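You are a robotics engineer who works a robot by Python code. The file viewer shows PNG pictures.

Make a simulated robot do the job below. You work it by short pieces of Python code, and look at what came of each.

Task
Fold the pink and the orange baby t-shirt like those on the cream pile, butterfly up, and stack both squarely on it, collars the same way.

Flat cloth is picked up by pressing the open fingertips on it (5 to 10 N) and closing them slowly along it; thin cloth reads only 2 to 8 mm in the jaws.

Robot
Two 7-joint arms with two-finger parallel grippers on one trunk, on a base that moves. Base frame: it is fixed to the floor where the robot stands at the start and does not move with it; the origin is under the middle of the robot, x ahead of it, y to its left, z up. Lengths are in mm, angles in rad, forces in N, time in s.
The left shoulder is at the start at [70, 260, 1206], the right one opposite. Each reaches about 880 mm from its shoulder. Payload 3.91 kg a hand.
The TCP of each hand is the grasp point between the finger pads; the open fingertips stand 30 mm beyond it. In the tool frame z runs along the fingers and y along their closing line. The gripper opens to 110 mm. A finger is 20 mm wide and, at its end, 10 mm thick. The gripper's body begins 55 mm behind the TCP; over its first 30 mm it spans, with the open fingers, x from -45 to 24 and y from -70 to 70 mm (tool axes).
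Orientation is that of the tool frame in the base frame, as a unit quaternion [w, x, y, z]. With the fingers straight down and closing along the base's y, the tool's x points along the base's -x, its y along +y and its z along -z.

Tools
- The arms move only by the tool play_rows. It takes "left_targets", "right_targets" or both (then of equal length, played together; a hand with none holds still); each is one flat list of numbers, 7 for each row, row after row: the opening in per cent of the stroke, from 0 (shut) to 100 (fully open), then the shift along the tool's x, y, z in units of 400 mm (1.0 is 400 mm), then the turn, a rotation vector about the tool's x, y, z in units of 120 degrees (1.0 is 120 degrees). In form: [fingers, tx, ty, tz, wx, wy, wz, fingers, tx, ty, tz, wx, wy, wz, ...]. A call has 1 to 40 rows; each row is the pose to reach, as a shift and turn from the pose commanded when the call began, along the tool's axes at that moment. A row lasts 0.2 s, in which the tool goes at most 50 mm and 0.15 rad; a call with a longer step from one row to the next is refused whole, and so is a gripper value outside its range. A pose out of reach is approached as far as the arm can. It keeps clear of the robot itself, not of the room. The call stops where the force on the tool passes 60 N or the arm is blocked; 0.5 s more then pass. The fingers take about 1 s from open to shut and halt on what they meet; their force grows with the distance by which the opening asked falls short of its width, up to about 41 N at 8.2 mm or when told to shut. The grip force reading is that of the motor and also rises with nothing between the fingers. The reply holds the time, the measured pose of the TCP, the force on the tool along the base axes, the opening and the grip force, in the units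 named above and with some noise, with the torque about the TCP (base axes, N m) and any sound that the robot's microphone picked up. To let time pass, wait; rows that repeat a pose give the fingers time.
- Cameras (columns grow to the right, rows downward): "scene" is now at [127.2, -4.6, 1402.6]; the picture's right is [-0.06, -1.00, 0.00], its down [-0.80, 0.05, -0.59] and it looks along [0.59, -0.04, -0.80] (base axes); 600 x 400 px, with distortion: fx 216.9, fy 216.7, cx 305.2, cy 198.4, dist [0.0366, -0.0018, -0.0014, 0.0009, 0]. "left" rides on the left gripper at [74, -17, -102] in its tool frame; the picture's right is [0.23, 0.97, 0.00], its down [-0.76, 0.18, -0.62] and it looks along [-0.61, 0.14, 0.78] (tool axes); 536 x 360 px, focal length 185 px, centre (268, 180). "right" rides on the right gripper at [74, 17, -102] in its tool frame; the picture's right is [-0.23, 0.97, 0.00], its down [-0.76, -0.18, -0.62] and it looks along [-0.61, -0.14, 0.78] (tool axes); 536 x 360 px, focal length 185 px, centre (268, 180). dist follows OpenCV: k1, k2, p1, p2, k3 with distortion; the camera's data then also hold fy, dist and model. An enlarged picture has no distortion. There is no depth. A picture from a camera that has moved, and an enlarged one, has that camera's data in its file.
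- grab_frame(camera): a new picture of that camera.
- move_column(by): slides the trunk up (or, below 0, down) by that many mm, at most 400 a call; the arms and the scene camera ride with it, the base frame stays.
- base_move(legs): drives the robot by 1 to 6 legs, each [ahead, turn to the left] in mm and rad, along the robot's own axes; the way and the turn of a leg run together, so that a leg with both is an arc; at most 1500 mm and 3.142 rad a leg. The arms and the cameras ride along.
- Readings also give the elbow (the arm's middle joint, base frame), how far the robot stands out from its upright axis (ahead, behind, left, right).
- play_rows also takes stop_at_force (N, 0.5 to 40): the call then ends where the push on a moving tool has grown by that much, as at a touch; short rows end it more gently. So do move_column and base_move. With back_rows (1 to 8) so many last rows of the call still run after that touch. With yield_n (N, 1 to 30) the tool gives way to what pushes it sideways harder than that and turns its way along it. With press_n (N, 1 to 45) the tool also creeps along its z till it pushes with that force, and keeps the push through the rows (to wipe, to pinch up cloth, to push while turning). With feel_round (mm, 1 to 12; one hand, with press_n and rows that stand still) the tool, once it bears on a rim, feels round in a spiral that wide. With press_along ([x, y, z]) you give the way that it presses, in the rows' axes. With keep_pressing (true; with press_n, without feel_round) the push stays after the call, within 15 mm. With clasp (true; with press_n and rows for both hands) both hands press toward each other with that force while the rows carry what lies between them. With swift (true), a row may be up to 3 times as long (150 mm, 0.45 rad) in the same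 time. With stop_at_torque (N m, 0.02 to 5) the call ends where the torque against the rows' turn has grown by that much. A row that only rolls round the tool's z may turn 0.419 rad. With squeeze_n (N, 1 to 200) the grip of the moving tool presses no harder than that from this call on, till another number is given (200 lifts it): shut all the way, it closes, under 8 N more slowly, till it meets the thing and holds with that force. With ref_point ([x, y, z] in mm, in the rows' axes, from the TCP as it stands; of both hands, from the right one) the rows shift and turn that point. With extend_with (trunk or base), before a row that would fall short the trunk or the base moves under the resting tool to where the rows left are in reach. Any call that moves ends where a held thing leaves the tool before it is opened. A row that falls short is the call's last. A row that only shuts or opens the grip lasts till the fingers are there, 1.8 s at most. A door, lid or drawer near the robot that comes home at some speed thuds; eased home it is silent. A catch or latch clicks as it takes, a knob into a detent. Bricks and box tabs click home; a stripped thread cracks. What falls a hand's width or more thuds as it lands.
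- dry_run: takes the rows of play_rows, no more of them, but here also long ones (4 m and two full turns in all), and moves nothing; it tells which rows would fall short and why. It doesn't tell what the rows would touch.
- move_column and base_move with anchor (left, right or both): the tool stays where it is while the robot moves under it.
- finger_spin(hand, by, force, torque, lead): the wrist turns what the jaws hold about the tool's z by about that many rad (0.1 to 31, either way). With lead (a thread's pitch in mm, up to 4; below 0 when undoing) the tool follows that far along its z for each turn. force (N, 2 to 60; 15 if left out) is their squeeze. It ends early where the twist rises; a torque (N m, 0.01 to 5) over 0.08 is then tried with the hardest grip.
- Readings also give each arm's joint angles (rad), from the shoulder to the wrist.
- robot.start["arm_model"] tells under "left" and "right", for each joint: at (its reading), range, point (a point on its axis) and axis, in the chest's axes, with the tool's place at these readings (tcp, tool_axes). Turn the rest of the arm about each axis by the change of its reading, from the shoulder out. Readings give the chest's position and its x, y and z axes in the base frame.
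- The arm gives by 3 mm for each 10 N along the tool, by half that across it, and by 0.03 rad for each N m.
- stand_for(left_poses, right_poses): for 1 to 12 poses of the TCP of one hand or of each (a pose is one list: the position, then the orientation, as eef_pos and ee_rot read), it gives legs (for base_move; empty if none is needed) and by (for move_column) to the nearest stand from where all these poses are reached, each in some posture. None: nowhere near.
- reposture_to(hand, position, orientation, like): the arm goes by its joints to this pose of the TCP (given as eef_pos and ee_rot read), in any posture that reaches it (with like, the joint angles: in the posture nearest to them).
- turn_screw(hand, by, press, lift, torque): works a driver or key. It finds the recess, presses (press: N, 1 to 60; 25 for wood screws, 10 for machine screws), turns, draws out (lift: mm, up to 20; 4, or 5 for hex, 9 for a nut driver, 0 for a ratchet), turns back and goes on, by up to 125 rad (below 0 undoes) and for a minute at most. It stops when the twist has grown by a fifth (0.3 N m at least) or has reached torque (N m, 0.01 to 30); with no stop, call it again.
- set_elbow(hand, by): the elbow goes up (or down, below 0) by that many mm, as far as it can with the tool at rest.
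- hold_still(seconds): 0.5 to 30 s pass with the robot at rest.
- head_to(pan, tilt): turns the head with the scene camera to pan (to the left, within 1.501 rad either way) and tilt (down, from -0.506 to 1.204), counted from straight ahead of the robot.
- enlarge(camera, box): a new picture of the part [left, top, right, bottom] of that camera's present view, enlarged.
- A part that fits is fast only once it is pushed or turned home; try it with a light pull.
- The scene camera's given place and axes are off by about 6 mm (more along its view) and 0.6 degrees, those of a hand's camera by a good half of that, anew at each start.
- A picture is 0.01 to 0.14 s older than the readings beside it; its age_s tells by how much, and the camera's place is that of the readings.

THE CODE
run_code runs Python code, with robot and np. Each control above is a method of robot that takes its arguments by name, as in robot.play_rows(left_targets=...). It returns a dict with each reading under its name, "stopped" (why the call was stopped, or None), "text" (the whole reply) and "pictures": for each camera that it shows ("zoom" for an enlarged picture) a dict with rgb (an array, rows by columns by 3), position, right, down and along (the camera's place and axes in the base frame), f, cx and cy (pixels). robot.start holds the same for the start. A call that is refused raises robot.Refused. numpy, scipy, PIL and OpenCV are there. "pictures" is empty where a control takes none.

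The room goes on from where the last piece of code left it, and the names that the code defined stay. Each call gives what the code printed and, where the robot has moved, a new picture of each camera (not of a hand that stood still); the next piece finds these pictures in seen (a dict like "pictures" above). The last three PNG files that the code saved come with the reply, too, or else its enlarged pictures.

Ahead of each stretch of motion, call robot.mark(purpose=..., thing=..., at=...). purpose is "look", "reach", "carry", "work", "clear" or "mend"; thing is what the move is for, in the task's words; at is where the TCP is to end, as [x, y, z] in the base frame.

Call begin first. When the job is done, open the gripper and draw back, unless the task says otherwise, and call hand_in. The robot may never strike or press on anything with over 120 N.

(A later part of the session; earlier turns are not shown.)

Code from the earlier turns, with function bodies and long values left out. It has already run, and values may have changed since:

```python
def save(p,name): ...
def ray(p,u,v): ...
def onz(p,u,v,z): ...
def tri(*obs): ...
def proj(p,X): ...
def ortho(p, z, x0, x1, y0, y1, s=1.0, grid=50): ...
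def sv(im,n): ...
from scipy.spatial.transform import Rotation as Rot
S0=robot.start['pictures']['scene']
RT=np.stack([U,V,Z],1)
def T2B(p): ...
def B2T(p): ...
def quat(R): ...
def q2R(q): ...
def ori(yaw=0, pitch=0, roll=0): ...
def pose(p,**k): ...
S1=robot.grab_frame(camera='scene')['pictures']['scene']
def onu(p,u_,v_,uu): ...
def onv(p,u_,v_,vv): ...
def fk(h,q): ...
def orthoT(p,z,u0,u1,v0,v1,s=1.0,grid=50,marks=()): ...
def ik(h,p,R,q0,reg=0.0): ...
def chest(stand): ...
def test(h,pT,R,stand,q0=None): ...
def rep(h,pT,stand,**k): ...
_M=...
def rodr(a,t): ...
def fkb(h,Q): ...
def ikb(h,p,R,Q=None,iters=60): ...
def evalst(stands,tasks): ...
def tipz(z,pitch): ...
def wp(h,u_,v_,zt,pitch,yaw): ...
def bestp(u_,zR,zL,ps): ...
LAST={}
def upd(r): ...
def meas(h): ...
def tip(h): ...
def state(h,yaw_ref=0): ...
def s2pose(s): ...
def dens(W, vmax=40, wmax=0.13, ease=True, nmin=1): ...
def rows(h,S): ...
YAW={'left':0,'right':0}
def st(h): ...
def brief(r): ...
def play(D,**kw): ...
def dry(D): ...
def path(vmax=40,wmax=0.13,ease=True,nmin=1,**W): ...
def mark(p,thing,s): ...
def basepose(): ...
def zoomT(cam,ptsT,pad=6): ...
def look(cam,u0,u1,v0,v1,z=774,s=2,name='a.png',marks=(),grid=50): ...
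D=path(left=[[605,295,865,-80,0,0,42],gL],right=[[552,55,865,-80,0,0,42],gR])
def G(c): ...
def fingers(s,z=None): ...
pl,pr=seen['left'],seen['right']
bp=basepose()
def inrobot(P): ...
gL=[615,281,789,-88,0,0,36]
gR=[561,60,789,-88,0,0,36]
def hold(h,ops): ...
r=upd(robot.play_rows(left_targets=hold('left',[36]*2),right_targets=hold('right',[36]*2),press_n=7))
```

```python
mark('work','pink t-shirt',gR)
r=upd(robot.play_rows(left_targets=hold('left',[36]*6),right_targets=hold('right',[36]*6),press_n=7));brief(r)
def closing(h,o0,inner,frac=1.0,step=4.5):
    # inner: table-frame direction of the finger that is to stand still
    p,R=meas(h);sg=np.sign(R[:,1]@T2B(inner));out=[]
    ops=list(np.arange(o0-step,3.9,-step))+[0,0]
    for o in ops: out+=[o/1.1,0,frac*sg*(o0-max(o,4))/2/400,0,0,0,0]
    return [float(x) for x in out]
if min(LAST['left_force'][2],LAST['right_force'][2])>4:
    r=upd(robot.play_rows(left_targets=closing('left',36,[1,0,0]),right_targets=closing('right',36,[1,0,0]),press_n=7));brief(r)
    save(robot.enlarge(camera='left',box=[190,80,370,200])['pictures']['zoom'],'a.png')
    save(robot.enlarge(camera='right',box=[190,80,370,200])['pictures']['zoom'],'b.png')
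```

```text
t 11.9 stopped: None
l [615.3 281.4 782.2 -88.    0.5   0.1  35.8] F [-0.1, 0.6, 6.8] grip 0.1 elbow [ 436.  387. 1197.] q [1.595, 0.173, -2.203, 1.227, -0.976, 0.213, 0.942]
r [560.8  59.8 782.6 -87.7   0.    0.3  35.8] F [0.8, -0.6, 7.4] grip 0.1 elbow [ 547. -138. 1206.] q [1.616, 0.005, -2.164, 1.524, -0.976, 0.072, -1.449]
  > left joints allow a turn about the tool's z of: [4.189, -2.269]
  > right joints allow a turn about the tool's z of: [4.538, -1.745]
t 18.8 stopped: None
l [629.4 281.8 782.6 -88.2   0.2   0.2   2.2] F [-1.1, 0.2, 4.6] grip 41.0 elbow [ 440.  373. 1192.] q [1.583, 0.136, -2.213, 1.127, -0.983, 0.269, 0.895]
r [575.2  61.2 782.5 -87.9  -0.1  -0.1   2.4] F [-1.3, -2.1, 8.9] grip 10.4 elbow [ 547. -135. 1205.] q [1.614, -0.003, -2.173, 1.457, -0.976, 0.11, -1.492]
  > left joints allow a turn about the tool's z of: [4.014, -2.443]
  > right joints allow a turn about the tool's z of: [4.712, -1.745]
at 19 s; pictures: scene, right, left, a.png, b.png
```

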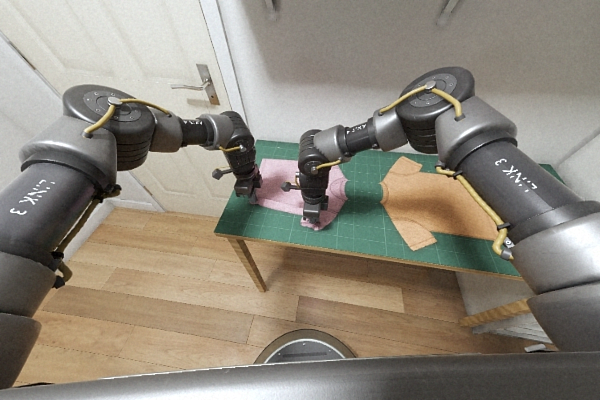

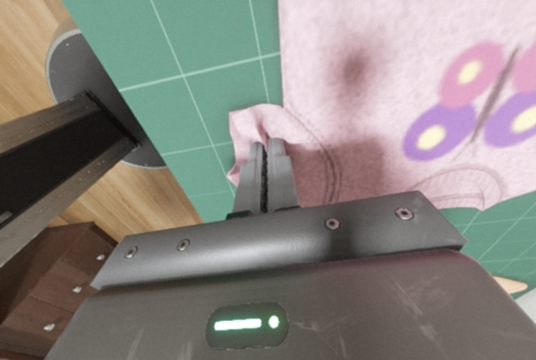

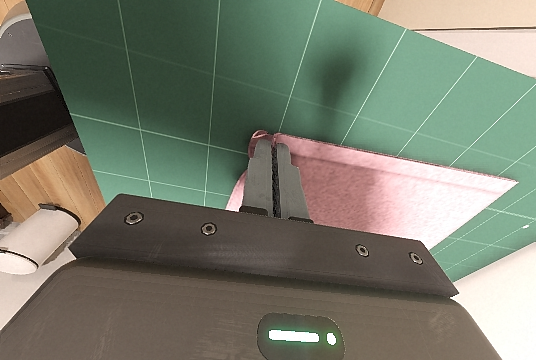

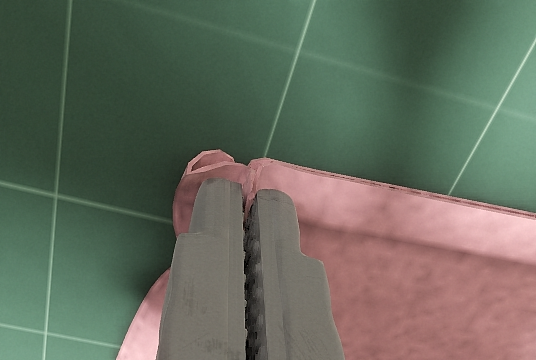

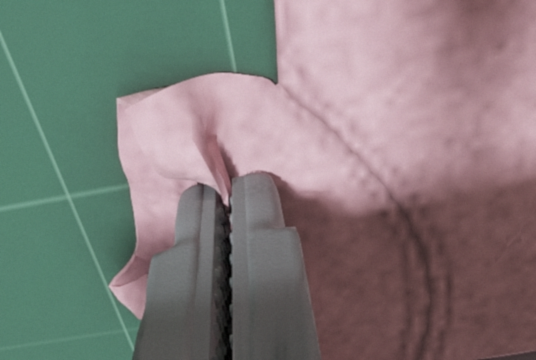

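```python
D=path(vmax=32,right=[[565,61,850,-89,0,0,0],[520,62,1020,-90,5,0,0],[462,62,1172,-90,10,0,0]],
 left=[[606,281,818,-89,0,0,0],[540,280,963,-90,5,0,0],[462,280,1111,-90,10,0,0]])
for h in D: D[h][:,6]=0
d=dry(D)
if 'every row' in d['text']:
    mark('work','pink t-shirt',D['right'][-1]);r=play(D)
```

```text
15 rows: every row is in reach
t 22.4 stopped: None
l [ 464.4  279.8 1107.4  -89.4   10.    -0.4    2.2] F [-0.4, 0.2, 0.0] grip 40.8 elbow [ 286.  485. 1436.] q [2.347, 0.536, -1.92, 2.189, -1.204, 0.405, 1.452]
r [ 462.8   59.5 1167.5  -89.7   10.1    0.1    2.4] F [0.4, 0.1, -0.3] grip 10.6 elbow [ 414. -188. 1501.] q [2.482, 0.072, -1.766, 1.967, -1.169, 0.634, -1.004]
  > left joints allow a turn about the tool's z of: [4.363, -1.571]
  > right joints allow a turn about the tool's z of: [4.014, -2.094]
at 22 s; pictures: scene, right, left
```

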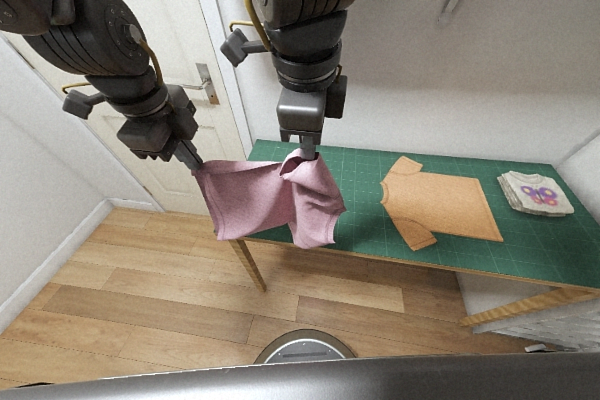

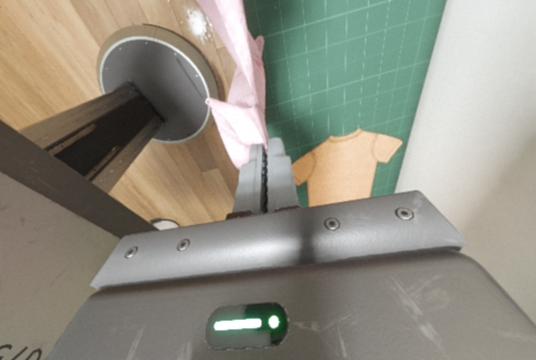

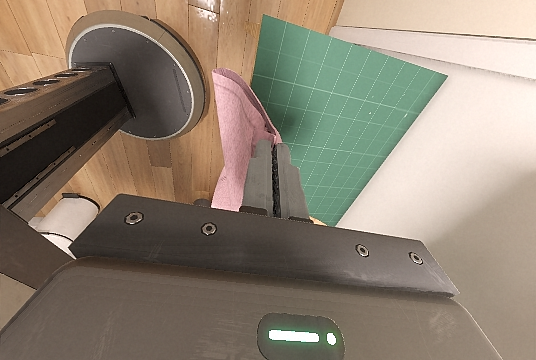

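```python
Ph=robot.enlarge(camera='scene',box=[170,130,365,260])['pictures']['zoom']
robot.enlarge(camera='left',box=[170,50,350,230]);robot.enlarge(camera='right',box=[150,0,350,200])
print(onu(seen['scene'],217,239,455),onu(seen['scene'],346,209,455),onu(seen['scene'],303,249,455),onu(seen['scene'],335,243,455))
print(B2T(tri((seen['scene'],217,239),(seen['left'],214,69))[0]))
```

```text
[455.   347.68 778.25] [ 455.    -20.83 1028.78] [455.    72.32 797.51] [455.   -15.43 866.48]
[408.87 288.96 889.52]
at 24 s; pictures: 043_zoom.png, 044_zoom.png, 045_zoom.png
```

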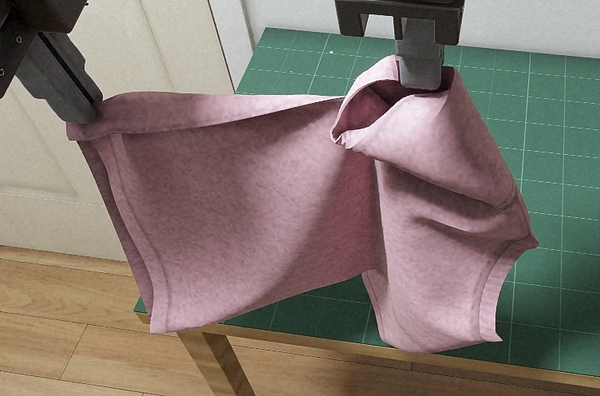

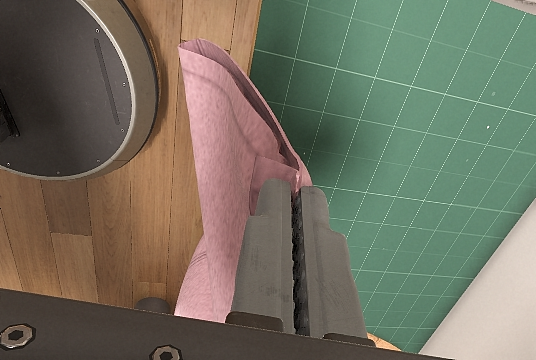

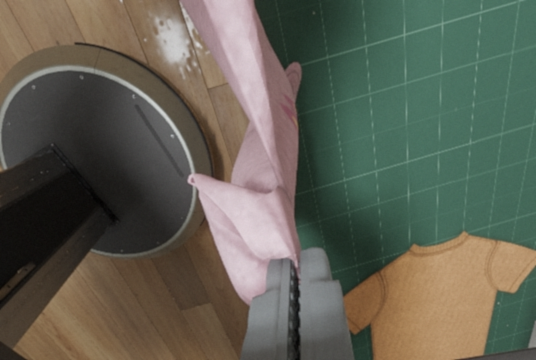

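```python
ps=G('scene');pl=G('left');pr=G('right')
Ph=robot.enlarge(camera='scene',box=[170,130,365,260])['pictures']['zoom']
sv(np.hstack([pl['rgb'],pr['rgb']]).astype(np.uint8),'a.png');save(Ph,'b.png')
D=path(vmax=28,right=[[455,58,1090,-90,12,0,0],[520,56,1005,-90,22,0,0],[620,56,965,-90,35,0,0],[720,56,950,-90,48,0,0]],
 left=[[455,281,1029,-90,12,0,0],[502,281,946,-90,22,0,0],[585,281,915,-90,35,0,0],[678,281,905,-90,48,0,0]])
for h in D: D[h][:,6]=0
d=dry(D)
```

```text
16 rows: every row is in reach
at 24 s; pictures: scene, a.png, b.png
```

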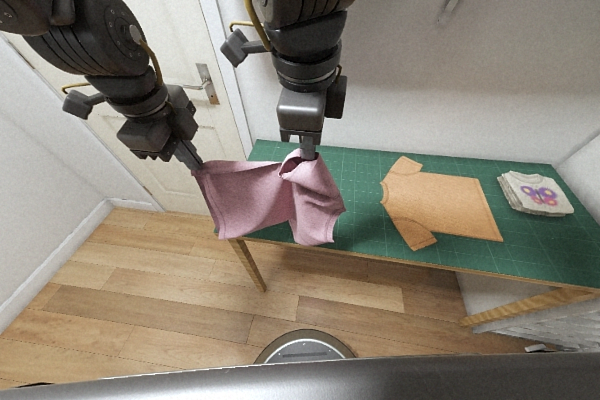

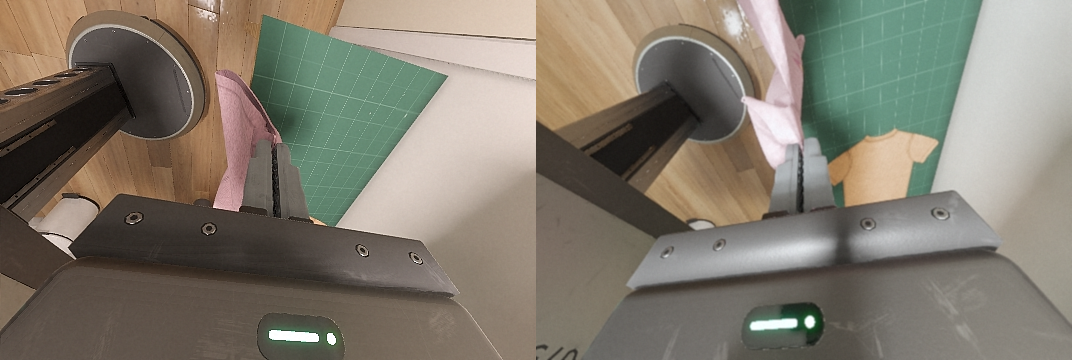

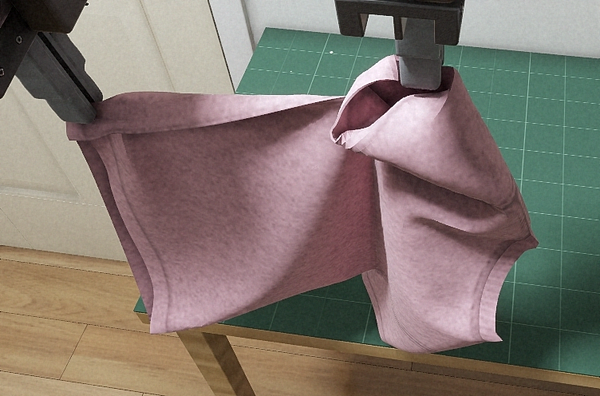

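```python
D=path(vmax=26,right=[[435,57,1120,-90,8,0,0],[440,55,1020,-90,10,0,0],[520,55,945,-90,22,0,0],[620,55,915,-90,35,0,0],[725,55,915,-90,48,0,0]],
 left=[[435,281,1059,-90,8,0,0],[440,281,959,-90,10,0,0],[505,281,890,-90,22,0,0],[580,281,872,-90,35,0,0],[678,281,878,-90,48,0,0]])
for h in D: D[h][:,6]=0
d=dry(D)
if 'every row' in d['text']:
    mark('work','pink t-shirt',D['right'][-1]);r=play(D)
    P=look('scene',440,900,-120,380,z=783,name='a.png');save(P,'b.png')
```

```text
20 rows: every row is in reach
t 29.7 stopped: None
l [677.4 282.5 878.3 -90.2  48.2  -0.    2.2] F [-2.7, 0.0, -1.3] grip 41.1 elbow [ 385.  488. 1205.] q [1.613, 0.478, -2.087, 1.803, -0.567, -0.787, 0.853]
r [724.2  55.  914.9 -90.4  48.   -0.1   2.4] F [0.1, 0.9, -0.4] grip 10.2 elbow [ 535. -118. 1275.] q [1.806, -0.059, -2.244, 1.613, -1.145, -0.588, -1.208]
  > left joints allow a turn about the tool's z of: [4.014, -4.887]
  > right joints allow a turn about the tool's z of: [4.363, -1.92]
at 30 s; pictures: scene, right, left, a.png, b.png
```

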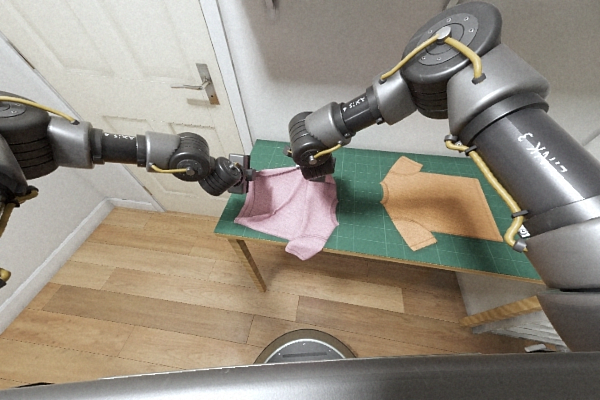

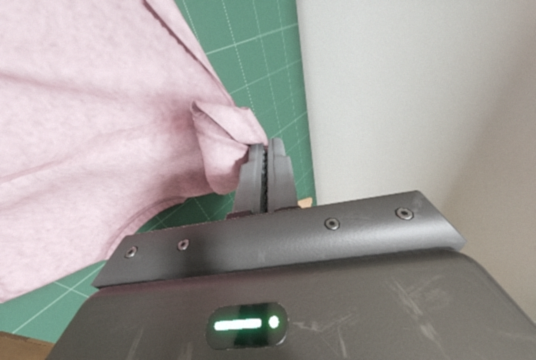

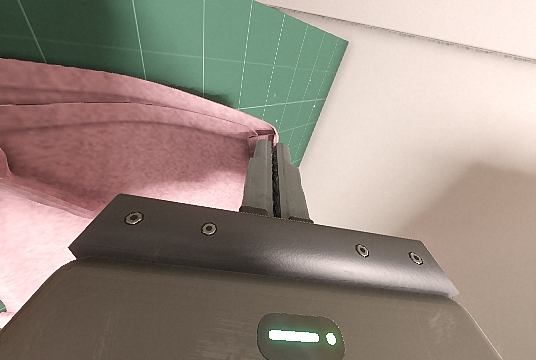

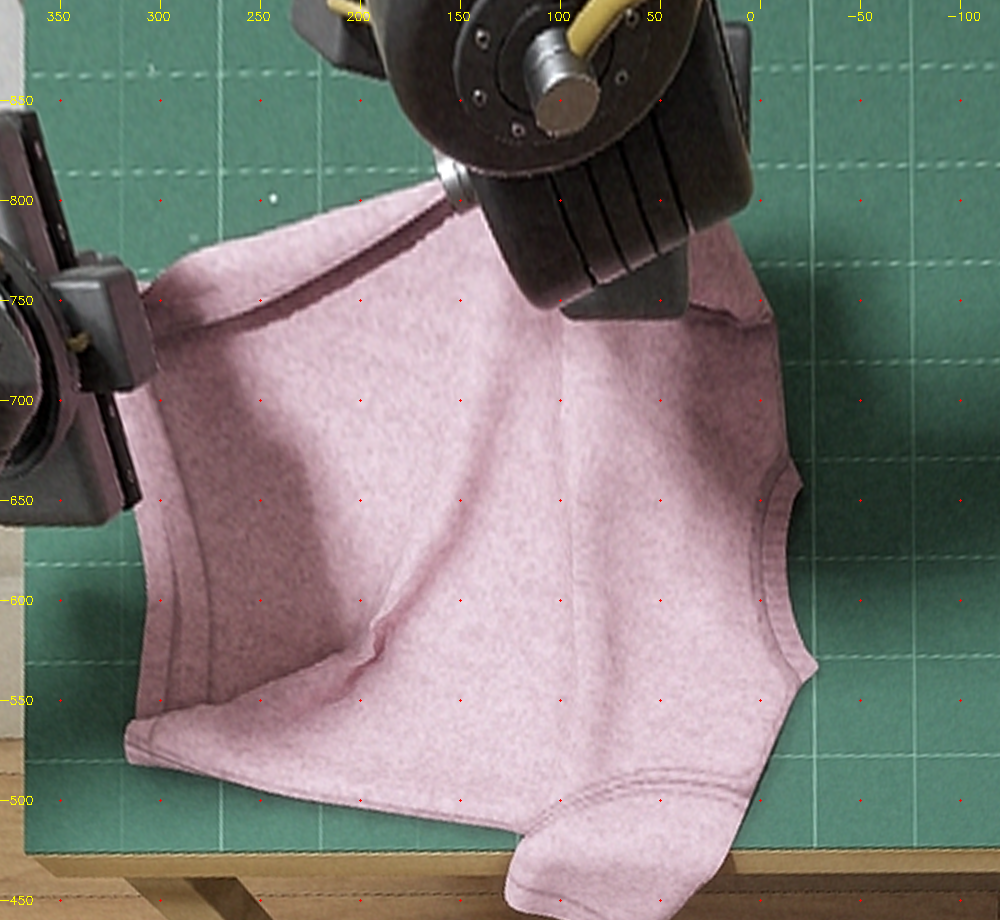

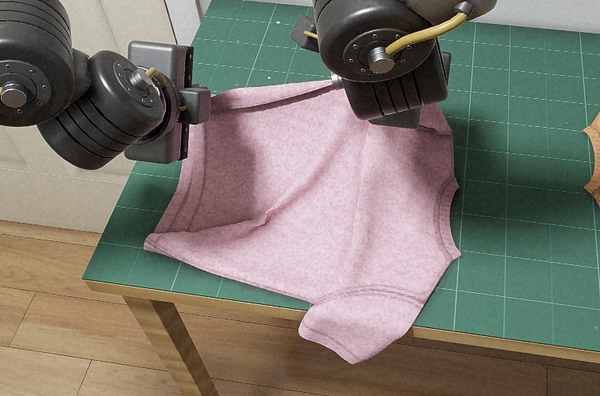

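```python
for pe in (15,25,35,45):
    D=path(vmax=24,right=[[800,55,862,-90,45,0,0],[850,55,818,-90,(45+pe)/2,0,0],[874,55,794,-90,pe,0,0]],
     left=[[740,281,838,-90,45,0,0],[785,281,808,-90,(45+pe)/2,0,0],[808,281,792,-90,pe,0,0]])
    for h in D: D[h][:,6]=0
    d=dry(D)
    if 'every row' in d['text']: break
print(pe)
if 'every row' in d['text']:
    mark('work','pink t-shirt',D['right'][-1]);r=play(D)
    P=look('scene',460,980,-120,380,z=783,name='a.png');save(P,'b.png')
```

```text
11 rows: left hand would fall short: row 10, 11 (row 10: joint 3 at its end (1 is at the shoulder); short by 8.0 mm and 0.052 rad; the last pose is in reach with the trunk moved by -100.0 mm; with extend_with the robot looks for a place from which the rows are in reach)
right hand would fall short: row 9, 10, 11 (row 9: the arm is stretched; short by 15.0 mm and 0.087 rad; no clear posture reaches the last pose from here; it does with the base 100.0 mm ahead and 0.0 to the left; with extend_with the robot looks for a place from which the rows are in reach)
10 rows: right hand would fall short: row 9, 10 (row 9: joint 3 at its end (1 is at the shoulder); short by 9.0 mm and 0.052 rad; the last pose is in reach with the trunk moved by -50.0 mm; with extend_with the robot looks for a place from which the rows are in reach)
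10 rows: right hand would fall short: row 10 (row 10: the arm is stretched; short by 5.0 mm and 0.017 rad; another posture of the arm reaches the last pose; with extend_with the robot looks for a place from which the rows are in reach)
10 rows: every row is in reach
45
t 33.2 stopped: None
l [806.8 280.5 792.3 -90.3  45.1  -0.    2.2] F [-2.8, 0.0, 0.4] grip 40.7 elbow [ 428.  387. 1129.] q [1.408, 0.183, -2.11, 0.991, -0.384, -0.342, 0.627]
r [874.5  55.  794.5 -89.8  45.    0.1   2.4] F [-0.5, 0.9, -0.3] grip 9.9 elbow [ 522.  -98. 1113.] q [1.37, -0.115, -2.187, 0.569, -0.67, -0.328, -2.089]
  > left joints allow a turn about the tool's z of: [4.014, -4.887]
  > right joints allow a turn about the tool's z of: [5.76, -1.222]
at 33 s; pictures: scene, right, left, a.png, b.png
```

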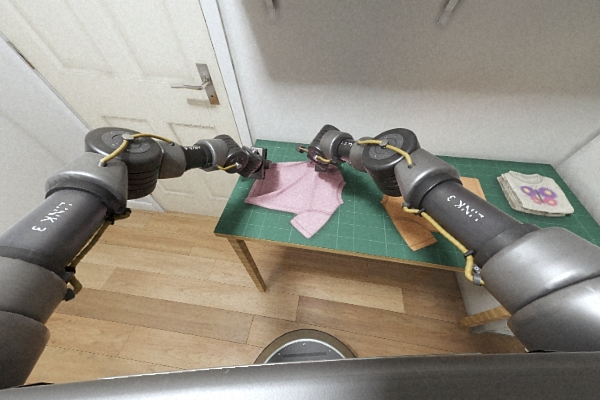

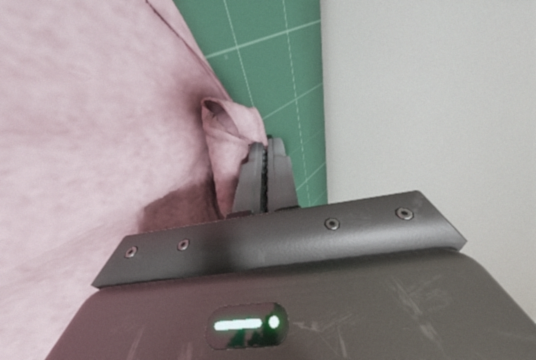

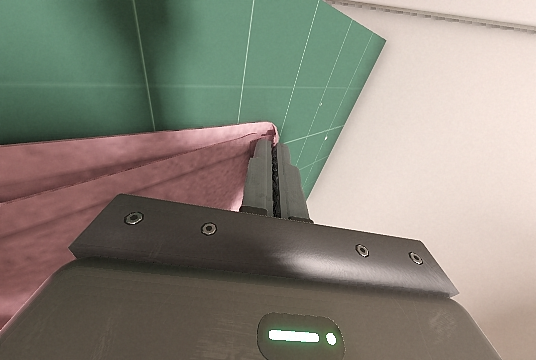

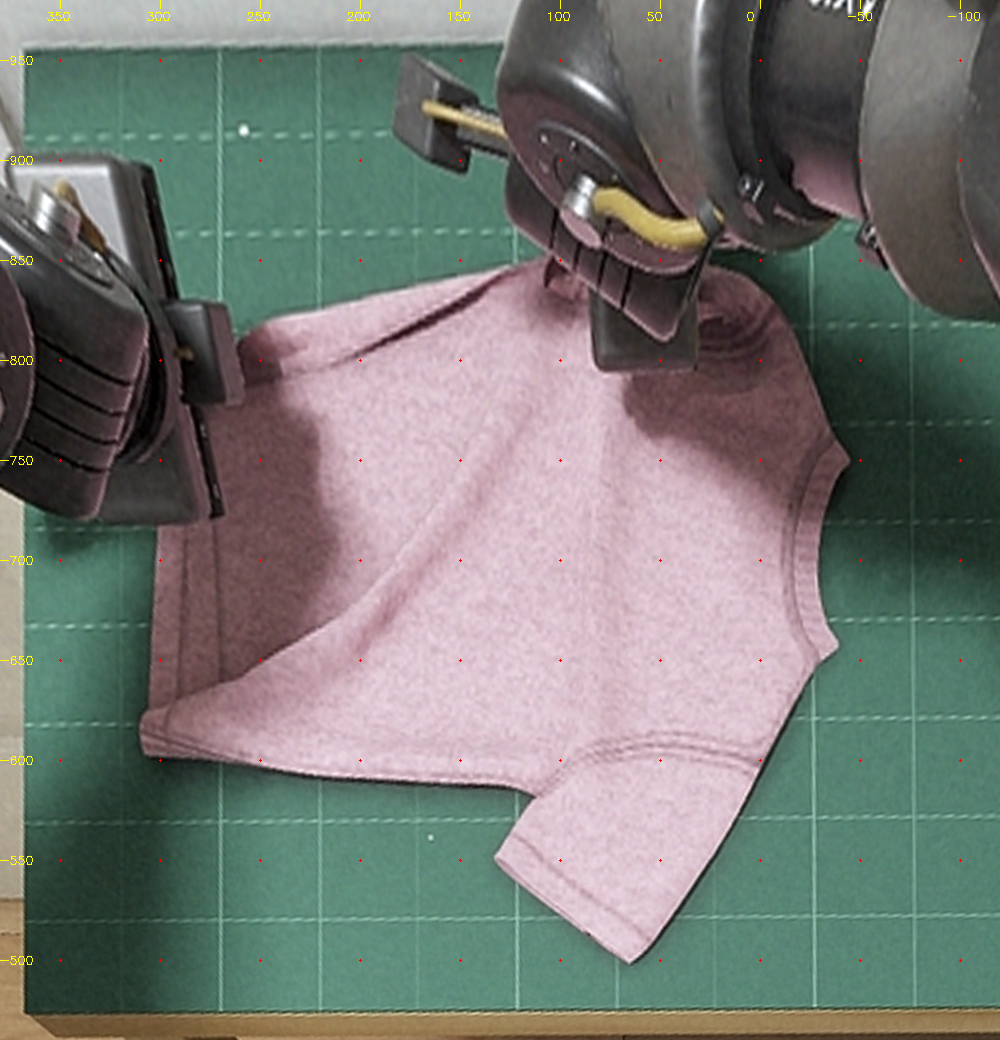

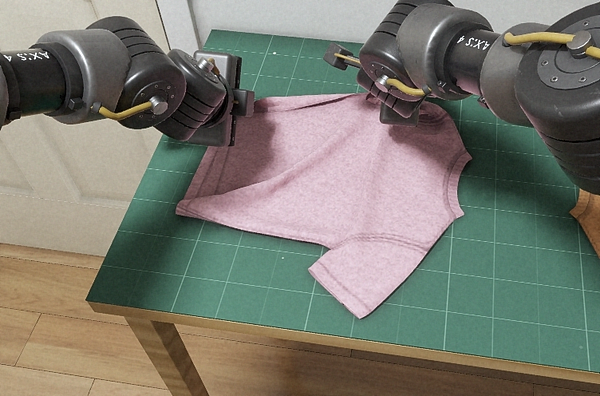

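```python
ZT=781
def tk(h,u_,v_,z,yaw=0,pitch=0,roll=0):
    p,R=s2pose([u_,v_,z,yaw,pitch,roll,0]);return (h,list(B2T(p)),dict(yaw=yaw,pitch=pitch,roll=roll))
TS={}
TS['pside']=[tk('left',830,285,782),tk('right',905,70,782),tk('left',722,285,795,pitch=15),tk('right',680,70,795,pitch=15),tk('left',610,285,782),tk('right',545,95,782),tk('left',722,285,795,pitch=-10),tk('right',765,95,795,pitch=-10)]
TS['phalf']=[tk('right',775,290,785,pitch=-5),tk('left',670,290,785,pitch=15),tk('right',775,-10,800,pitch=-5),tk('left',670,-10,800,pitch=15)]
TS['pile']=[tk('left',850,-628,1010,pitch=25,roll=-25),tk('right',850,-728,1010,pitch=25,roll=-5),tk('left',700,-628,850,pitch=40,roll=-25),tk('right',700,-728,850,pitch=40,roll=-5)]
TS['oside']=[tk('right',840,-515,782),tk('left',915,-295,782),tk('right',730,-515,795,pitch=15),tk('left',690,-295,795,pitch=15),tk('right',612,-515,782),tk('left',555,-290,782),tk('right',730,-515,795,pitch=-10),tk('left',770,-290,795,pitch=-10)]
TS['ohalf']=[tk('left',783,-512,785,pitch=-5),tk('right',678,-512,785,pitch=15),tk('left',783,-210,800,pitch=-5),tk('right',678,-210,800,pitch=15)]
pos=[(u_,v_) for u_ in (240,280,320,360) for v_ in (-220,-170,-120,-70,-20,30)]
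hds=list(range(-55,60,5));zs=(1156,1206,1256)
stands=[(u_,v_,hd,z_) for u_,v_ in pos for hd in hds for z_ in zs]
res={}
for k,t in TS.items():
    M,_,_=evalst(stands,t);res[k]=M.min(1).reshape(len(pos),len(hds),len(zs))
for i,p in enumerate(pos):
    s=str(p)
    for k in TS:
        a=res[k][i];j=np.unravel_index(a.argmax(),a.shape);s+=' | %s %.2f h%d z%d'%(k,a.max(),hds[j[0]],zs[j[1]])
    print(s)
```

```text
(240, -220) | pside -0.57 h20 z1156 | phalf -0.48 h55 z1156 | pile 0.18 h-35 z1256 | oside 0.23 h-15 z1156 | ohalf -0.11 h-25 z1206
(240, -170) | pside -0.42 h25 z1156 | phalf -0.17 h55 z1206 | pile 0.03 h-35 z1256 | oside 0.14 h-20 z1156 | ohalf -0.13 h-35 z1206
(240, -120) | pside -0.23 h25 z1156 | phalf -0.11 h45 z1206 | pile -0.41 h-40 z1156 | oside -0.27 h-20 z1156 | ohalf -0.10 h-40 z1156
(240, -70) | pside 0.16 h20 z1156 | phalf -0.09 h35 z1156 | pile -0.76 h-40 z1156 | oside -0.53 h-25 z1156 | ohalf -0.15 h-50 z1156
(240, -20) | pside 0.23 h20 z1156 | phalf -0.07 h25 z1156 | pile -1.27 h-50 z1206 | oside -0.57 h-20 z1156 | ohalf -0.30 h-55 z1156
(240, 30) | pside 0.27 h15 z1256 | phalf -0.11 h20 z1206 | pile -1.44 h-45 z1156 | oside -0.59 h-30 z1156 | ohalf -0.49 h-55 z1156
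(280, -220) | pside -0.44 h30 z1156 | phalf -0.23 h55 z1156 | pile 0.10 h-30 z1256 | oside 0.26 h-20 z1256 | ohalf -0.08 h-25 z1256
(280, -170) | pside -0.01 h25 z1156 | phalf -0.03 h50 z1156 | pile 0.14 h-40 z1256 | oside 0.22 h-25 z1156 | ohalf -0.04 h-30 z1206
(280, -120) | pside 0.08 h25 z1206 | phalf -0.01 h40 z1156 | pile -0.07 h-35 z1206 | oside 0.16 h-25 z1156 | ohalf -0.05 h-40 z1206
(280, -70) | pside 0.16 h25 z1256 | phalf -0.06 h35 z1206 | pile -0.44 h-45 z1206 | oside 0.07 h-25 z1156 | ohalf -0.08 h-50 z1206
(280, -20) | pside 0.21 h25 z1206 | phalf -0.06 h25 z1206 | pile -0.98 h-50 z1156 | oside -0.47 h-25 z1156 | ohalf -0.06 h-55 z1156
(280, 30) | pside 0.25 h20 z1256 | phalf -0.09 h20 z1256 | pile -1.45 h-50 z1156 | oside -0.56 h-20 z1156 | ohalf -0.51 h-55 z1206
(320, -220) | pside -0.09 h30 z1156 | phalf -0.02 h55 z1156 | pile 0.02 h-50 z1256 | oside 0.21 h-25 z1256 | ohalf -0.08 h-20 z1156
(320, -170) | pside 0.03 h35 z1156 | phalf 0.02 h50 z1206 | pile 0.04 h-40 z1256 | oside 0.17 h-30 z1206 | ohalf -0.06 h-30 z1206
(320, -120) | pside 0.13 h35 z1156 | phalf 0.01 h40 z1206 | pile 0.06 h-45 z1256 | oside 0.14 h-30 z1206 | ohalf -0.00 h-40 z1256
(320, -70) | pside 0.14 h30 z1256 | phalf -0.03 h35 z1256 | pile -0.36 h-50 z1206 | oside 0.09 h-30 z1206 | ohalf 0.01 h-45 z1156
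(320, -20) | pside 0.17 h30 z1256 | phalf -0.07 h25 z1256 | pile -0.84 h-50 z1156 | oside 0.01 h-30 z1156 | ohalf 0.01 h-55 z1206
(320, 30) | pside 0.18 h25 z1256 | phalf -0.11 h15 z1156 | pile -1.47 h-50 z1156 | oside -0.29 h-30 z1156 | ohalf -0.50 h-50 z1156
(360, -220) | pside -0.04 h40 z1156 | phalf 0.09 h55 z1156 | pile -0.03 h-55 z1256 | oside 0.12 h-30 z1256 | ohalf -0.12 h-20 z1256
(360, -170) | pside 0.06 h40 z1206 | phalf 0.08 h50 z1256 | pile -0.03 h-55 z1256 | oside 0.14 h-35 z1256 | ohalf -0.05 h-30 z1256
(360, -120) | pside 0.10 h40 z1206 | phalf 0.01 h40 z1206 | pile 0.00 h-45 z1256 | oside 0.12 h-35 z1256 | ohalf -0.01 h-40 z1256
(360, -70) | pside 0.10 h40 z1206 | phalf -0.05 h30 z1206 | pile -0.30 h-45 z1156 | oside 0.11 h-40 z1156 | ohalf 0.04 h-45 z1206
(360, -20) | pside 0.11 h35 z1256 | phalf -0.10 h25 z1256 | pile -0.62 h-55 z1156 | oside 0.01 h-35 z1206 | ohalf 0.06 h-55 z1206
(360, 30) | pside 0.10 h35 z1256 | phalf -0.14 h15 z1256 | pile -1.43 h-45 z1156 | oside -0.09 h-35 z1156 | ohalf -0.31 h-55 z1156
at 33 s; pictures: none, as the robot has not moved
```

```python
sL,sR=st('left'),st('right')
pre={'left':[[809,281,797,-90,45,0,12],[812,281,806,-90,45,0,24],[812,281,818,-90,44,0,30]],'right':[[875,55,799,-90,45,0,12],[875,55,808,-90,45,0,24],[873,55,820,-90,44,0,30]]}
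D=dens({'left':[pre['left'][-1],[770,285,865,-90,35,0,32],[480,315,860,-105,0,0,32]],'right':[pre['right'][-1],[825,40,868,-90,35,0,32],[560,-125,860,-100,0,0,32]]},vmax=42)
D={h:np.vstack([pre[h],D[h]]) for h in D}
d=dry(D);print(d.keys())
if 'every row' in d['text']:
    mark('clear','pink t-shirt',D['right'][-1]);r=play(D)
    P=look('scene',460,980,-120,380,z=773,name='a.png');save(P,'b.png')
```

```text
14 rows: every row is in reach
dict_keys(['stopped', 'text', 'every row is in reach', 'pictures'])
t 36.6 stopped: None
l [ 480.7  314.7  860.5 -104.9   -0.2    0.    30.4] F [0.2, 0.1, 0.2] grip 0.1 elbow [ 373.  499. 1254.] q [1.754, 0.517, -2.056, 1.953, -1.148, 0.007, 0.932]
r [ 560.1 -124.2  860.1  -99.9    0.3    0.1   31.2] F [0.1, 0.5, 0.0] grip 0.1 elbow [ 545. -343. 1241.] q [1.714, 0.557, -1.991, 2.009, -1.204, -0.038, -1.34]
  > left joints allow a turn about the tool's z of: [4.014, -2.094]
  > right joints allow a turn about the tool's z of: [4.363, -1.745]
at 37 s; pictures: scene, right, left, a.png, b.png
```

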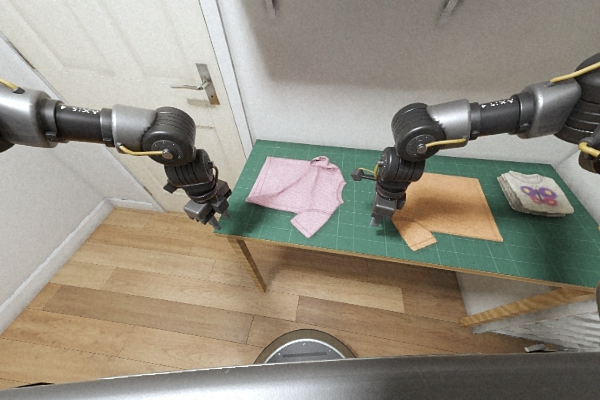

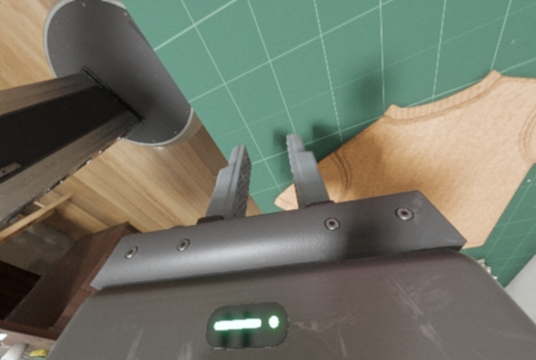

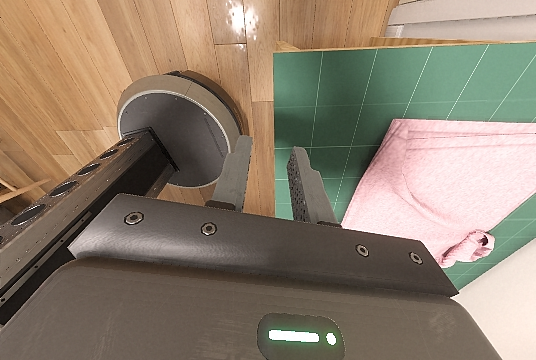

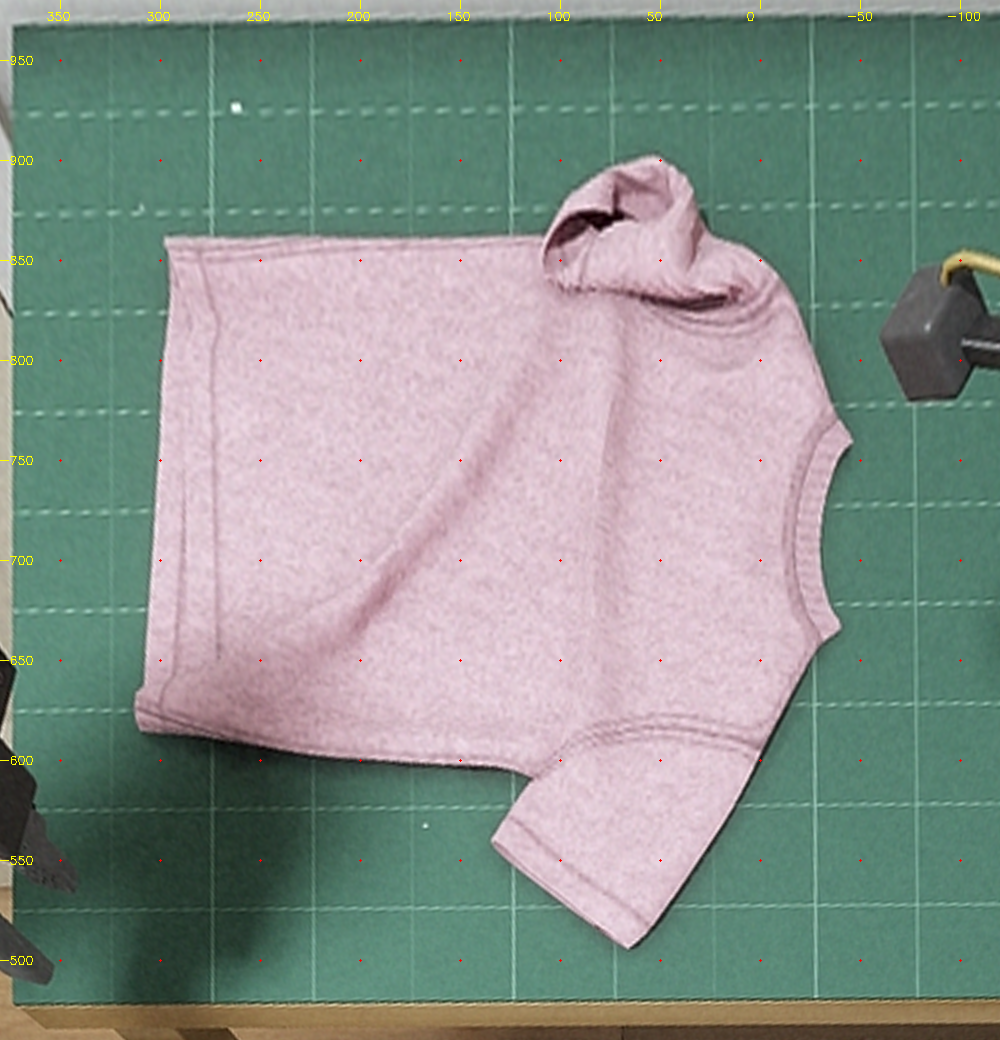

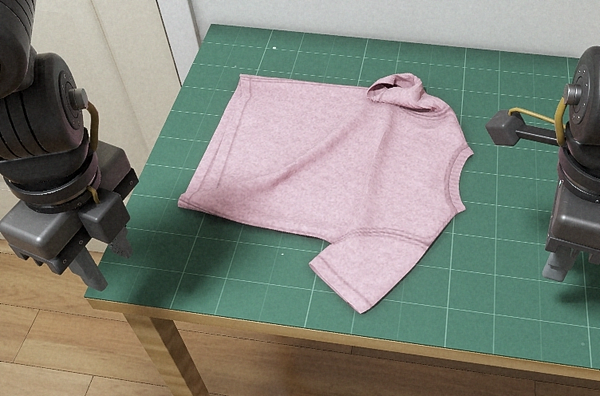

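```python
bp=basepose();tgt=np.array([315,-130]);d=tgt-bp[:2];b=np.degrees(np.arctan2(d[1],d[0]))
legs=[[0,np.radians(b-bp[2])],[float(np.linalg.norm(d)),0],[0,np.radians(33-b)]];print(legs)
mark('reach','pink t-shirt',[880,70,860])
r=upd(robot.base_move(legs=[[float(a),float(c)] for a,c in legs]));YAW['left']=-84;YAW['right']=-79;brief(r);print(basepose())
P=look('scene',460,980,-120,380,z=773,name='a.png');save(P,'b.png')
```

```text
[[0, np.float64(-0.6749203980771401)], [285.79648338978706, 0], [0, np.float64(1.0448544349086846)]]
t 43.2 stopped: None
l [589.5 318.  860.3 -83.1  -0.3  -0.2  30.4] F [0.1, 0.2, 0.2] grip 0.0 elbow [ 421.  450. 1253.] q [1.751, 0.518, -2.053, 1.951, -1.15, 0.007, 0.93]
r [825.9 -59.5 859.7 -78.1  -0.2  -0.   31.2] F [0.1, 0.0, 0.0] grip 0.1 elbow [ 892. -267. 1241.] q [1.712, 0.553, -1.99, 2.0, -1.208, -0.028, -1.347]
[ 311.77 -129.49   33.58]
at 43 s; pictures: scene, right, left, a.png, b.png
```

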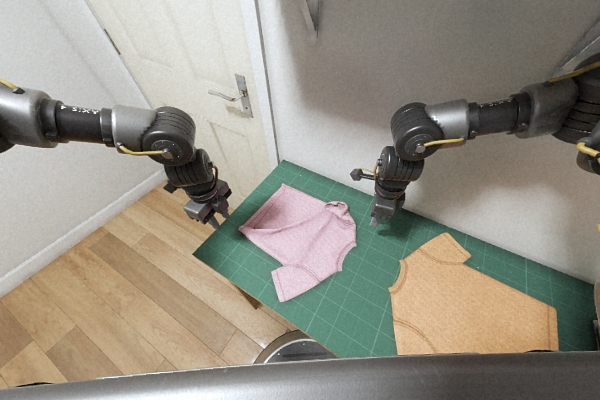

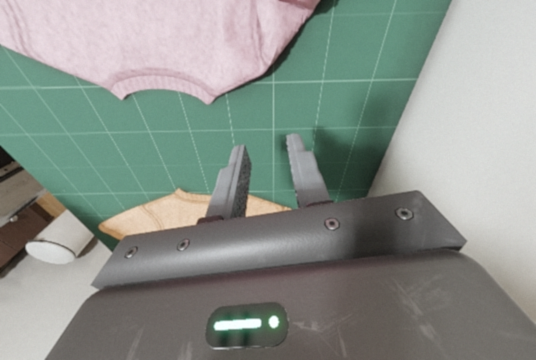

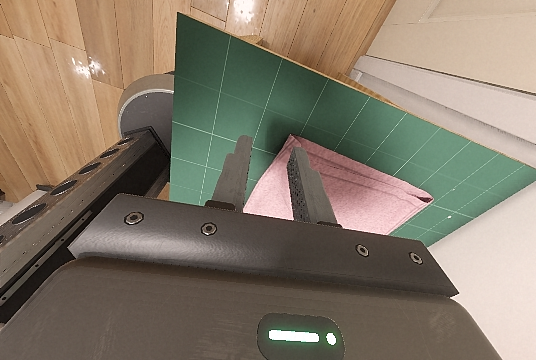

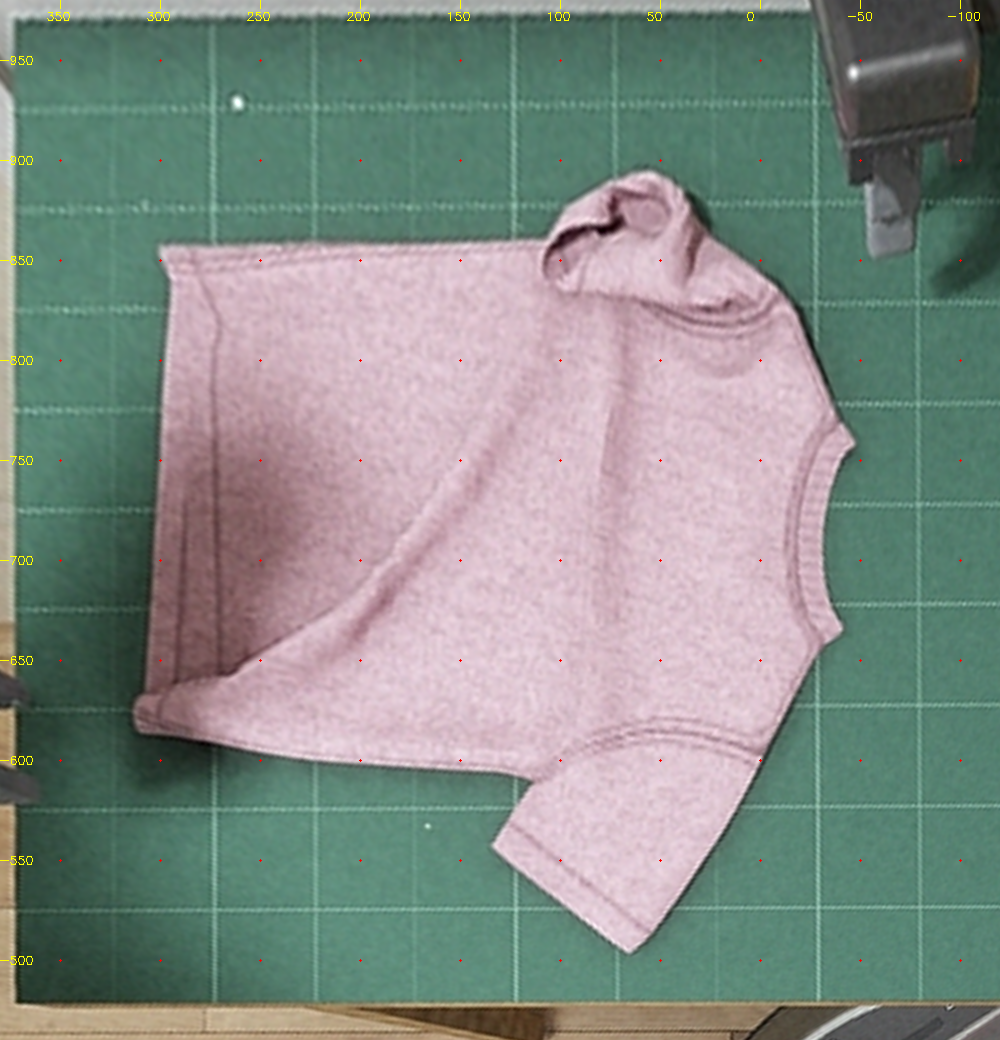

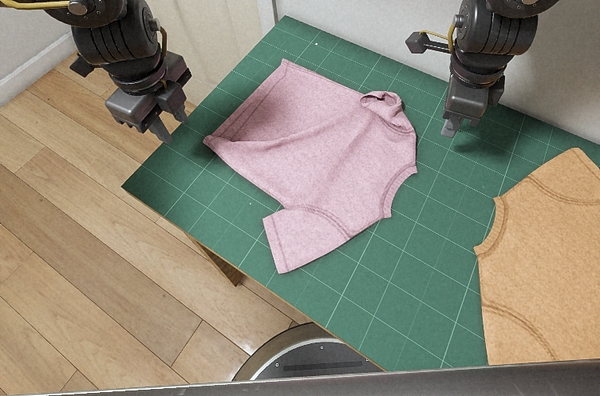

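```python
print(r['text'])
S2=G('scene')
za=robot.enlarge(camera='scene',box=[450,0,600,180])['pictures']['zoom']
zb=robot.enlarge(camera='scene',box=[260,0,360,66])['pictures']['zoom']
# left bracket profile from the earlier picture
for uv in [(172,118),(183,127),(193,138),(201,149),(207,159)]:
    print(onv(S1,*uv,245).round())
print('foot',B2T(tri((S1,209,162),(S2,313,44),(S0,135,17))[0]))
print(proj(S2,np.array([T2B([985,-230,1210]),T2B([892,-267,1241])])))
def arm_pts(h,q=None):
    q=np.array(LAST[h+'_joint angles'] if q is None else q);c=np.array(LAST['chest position']);Rc=np.array(LAST['chest axes']).T
    return (fk(h,q)[2]@Rc.T+c)@RT
print(arm_pts('right').round())
```

```text
clock: 43.2
left_eef_pos: [526.1, 414.8, 890.3]
left_ee_rot: [-0.001, 0.596, 0.803, -0.003]
left_force: [0.1, 0.2, 0.2]
left_ft_torque: [-0.03, 0.03, 0.01]
left_opening: 30.4
left_gripper_force: 0.0
left_joint angles: [1.751, 0.518, -2.053, 1.951, -1.15, 0.007, 0.93]
left_elbow: [337.0, 516.0, 1253.0]
right_eef_pos: [823.9, 83.6, 889.7]
right_ee_rot: [-0.001, 0.561, 0.828, -0.001]
right_force: [0.1, 0.0, 0.0]
right_ft_torque: [-0.01, 0.02, -0.01]
right_opening: 31.2
right_gripper_force: 0.1
right_joint angles: [1.712, 0.553, -1.99, 2.0, -1.208, -0.028, -1.347]
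right_elbow: [925.0, -109.0, 1241.0]
trunk travel left (down, up): [-716.0, 224.0]
robot x, y, heading: [329.4, -73.9, 0.759]
stands out: [540.0, 280.0, 500.0, 510.0]
chest position: [332.7, -73.1, 1205.6]
chest axes: [[0.7249, 0.6888, -0.0003], [-0.6888, 0.7249, 0.0005], [0.0006, -0.0001, 1.0]]
head pan, tilt: [-0.049, 0.918]
[ 783.  245. 1385.]
[ 838.  245. 1356.]
[ 894.  245. 1316.]
[ 944.  245. 1270.]
[ 985.  245. 1223.]
foot [ 966.4   239.67 1208.33]
[[555.62  84.16]
 [617.37  95.24]]
[[ 477. -247. 1206.]
 [ 517. -307. 1206.]
 [ 630. -304. 1219.]
 [ 893. -267. 1240.]
 [ 828.  -58. 1157.]
 [ 826.  -59. 1080.]
 [ 826.  -59. 1025.]]
at 43 s; pictures: 075_zoom.png, 076_zoom.png
```

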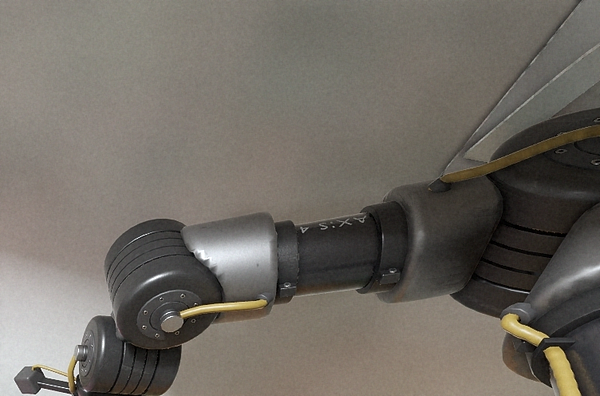

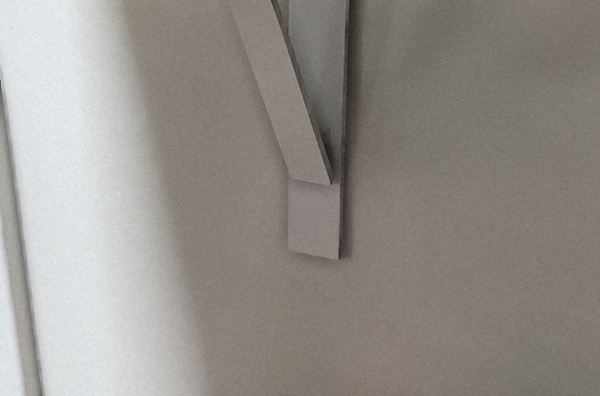

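```python
HQ={'left':[[2.135,0.677,-2.182,1.738,-1.267,0.386,2.559],[1.642,0.188,-2.194,1.276,-1.0,0.236,0.96],[1.583,0.136,-2.213,1.127,-0.983,0.269,0.895],[2.347,0.536,-1.92,2.189,-1.204,0.405,1.452],[1.613,0.478,-2.087,1.803,-0.567,-0.787,0.853],[1.408,0.183,-2.11,0.991,-0.384,-0.342,0.627],[1.754,0.517,-2.056,1.953,-1.148,0.007,0.932]],
'right':[[2.227,0.18,-1.95,2.244,-0.977,0.358,-2.663],[1.662,0.01,-2.145,1.559,-1.004,0.099,-1.417],[1.614,-0.003,-2.173,1.457,-0.976,0.11,-1.492],[2.482,0.072,-1.766,1.967,-1.169,0.634,-1.004],[1.806,-0.059,-2.244,1.613,-1.145,-0.588,-1.208],[1.37,-0.115,-2.187,0.569,-0.67,-0.328,-2.089],[1.714,0.557,-1.991,2.009,-1.204,-0.038,-1.34]]}
def follow(h,q,poses,k=0.0,sub=3,soft=0.12):
    rg=_M[h][5];q=np.array(q,float);out=[]
    for p,R in poses:
        for it in range(sub):
            pp,RR,pts,ax=[a[0] for a in fkb(h,q[None])]
            e=np.r_[(p-pp)/300,Rot.from_matrix(R@RR.T).as_rotvec()]
            J=np.vstack([np.cross(ax,pp-pts).T/300,ax.T]);Jp=J.T@np.linalg.inv(J@J.T+1e-3*np.eye(6))
            g=np.clip(np.exp(-(q-rg[:,0])/soft)-np.exp(-(rg[:,1]-q)/soft),-1,1)*k
            q=np.clip(q+Jp@e+g-Jp@(J@g),rg[:,0]+.01,rg[:,1]-.01)
        pp,RR,pts,ax=[a[0] for a in fkb(h,q[None])]
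        out.append((q.copy(),np.linalg.norm(p-pp),pts))
    return out
from scipy.spatial.transform import Slerp
for k in (0,0.1):
  print('k',k)
  for h in HQ:
    for a,b in zip(HQ[h][:-1],HQ[h][1:]):
        pa,Ra,_,_=fk(h,np.array(a));pb,Rb,ptb,_=fk(h,np.array(b));sl=Slerp([0,1],Rot.from_matrix([Ra,Rb]))
        o=follow(h,a,[(pa+(pb-pa)*t,sl(t).as_matrix()) for t in np.linspace(0,1,16)[1:]],k)
        print(h[0],(o[-1][2][3]-ptb[3]).round(),end=' ')
    print()
```

```text
k 0
l [  0. -19.  27.] l [ 0. -1.  2.] l [  8.   4. -12.] l [ 2. -6.  9.] l [ 0. -0.  0.] l [ 0. -4.  8.] 
r [ 0. -1. -1.] r [-0.  1.  1.] r [ 22.  -3. -19.] r [-9. 26. 23.] r [-1. 14. 10.] r [ -2.  -6. -20.] 
k 0.1
l [  0. -11.  17.] l [-0.  2. -4.] l [-1. -1.  2.] l [ 3. -7. 12.] l [-1.  2. -4.] l [ 0. -2.  5.] 
r [ 0. -1. -2.] r [ 0. -3. -4.] r [ 4. -1. -3.] r [-7. 19. 18.] r [-0.  4.  3.] r [-0. -2. -5.]
at 43 s; pictures: none, as the robot has not moved
```

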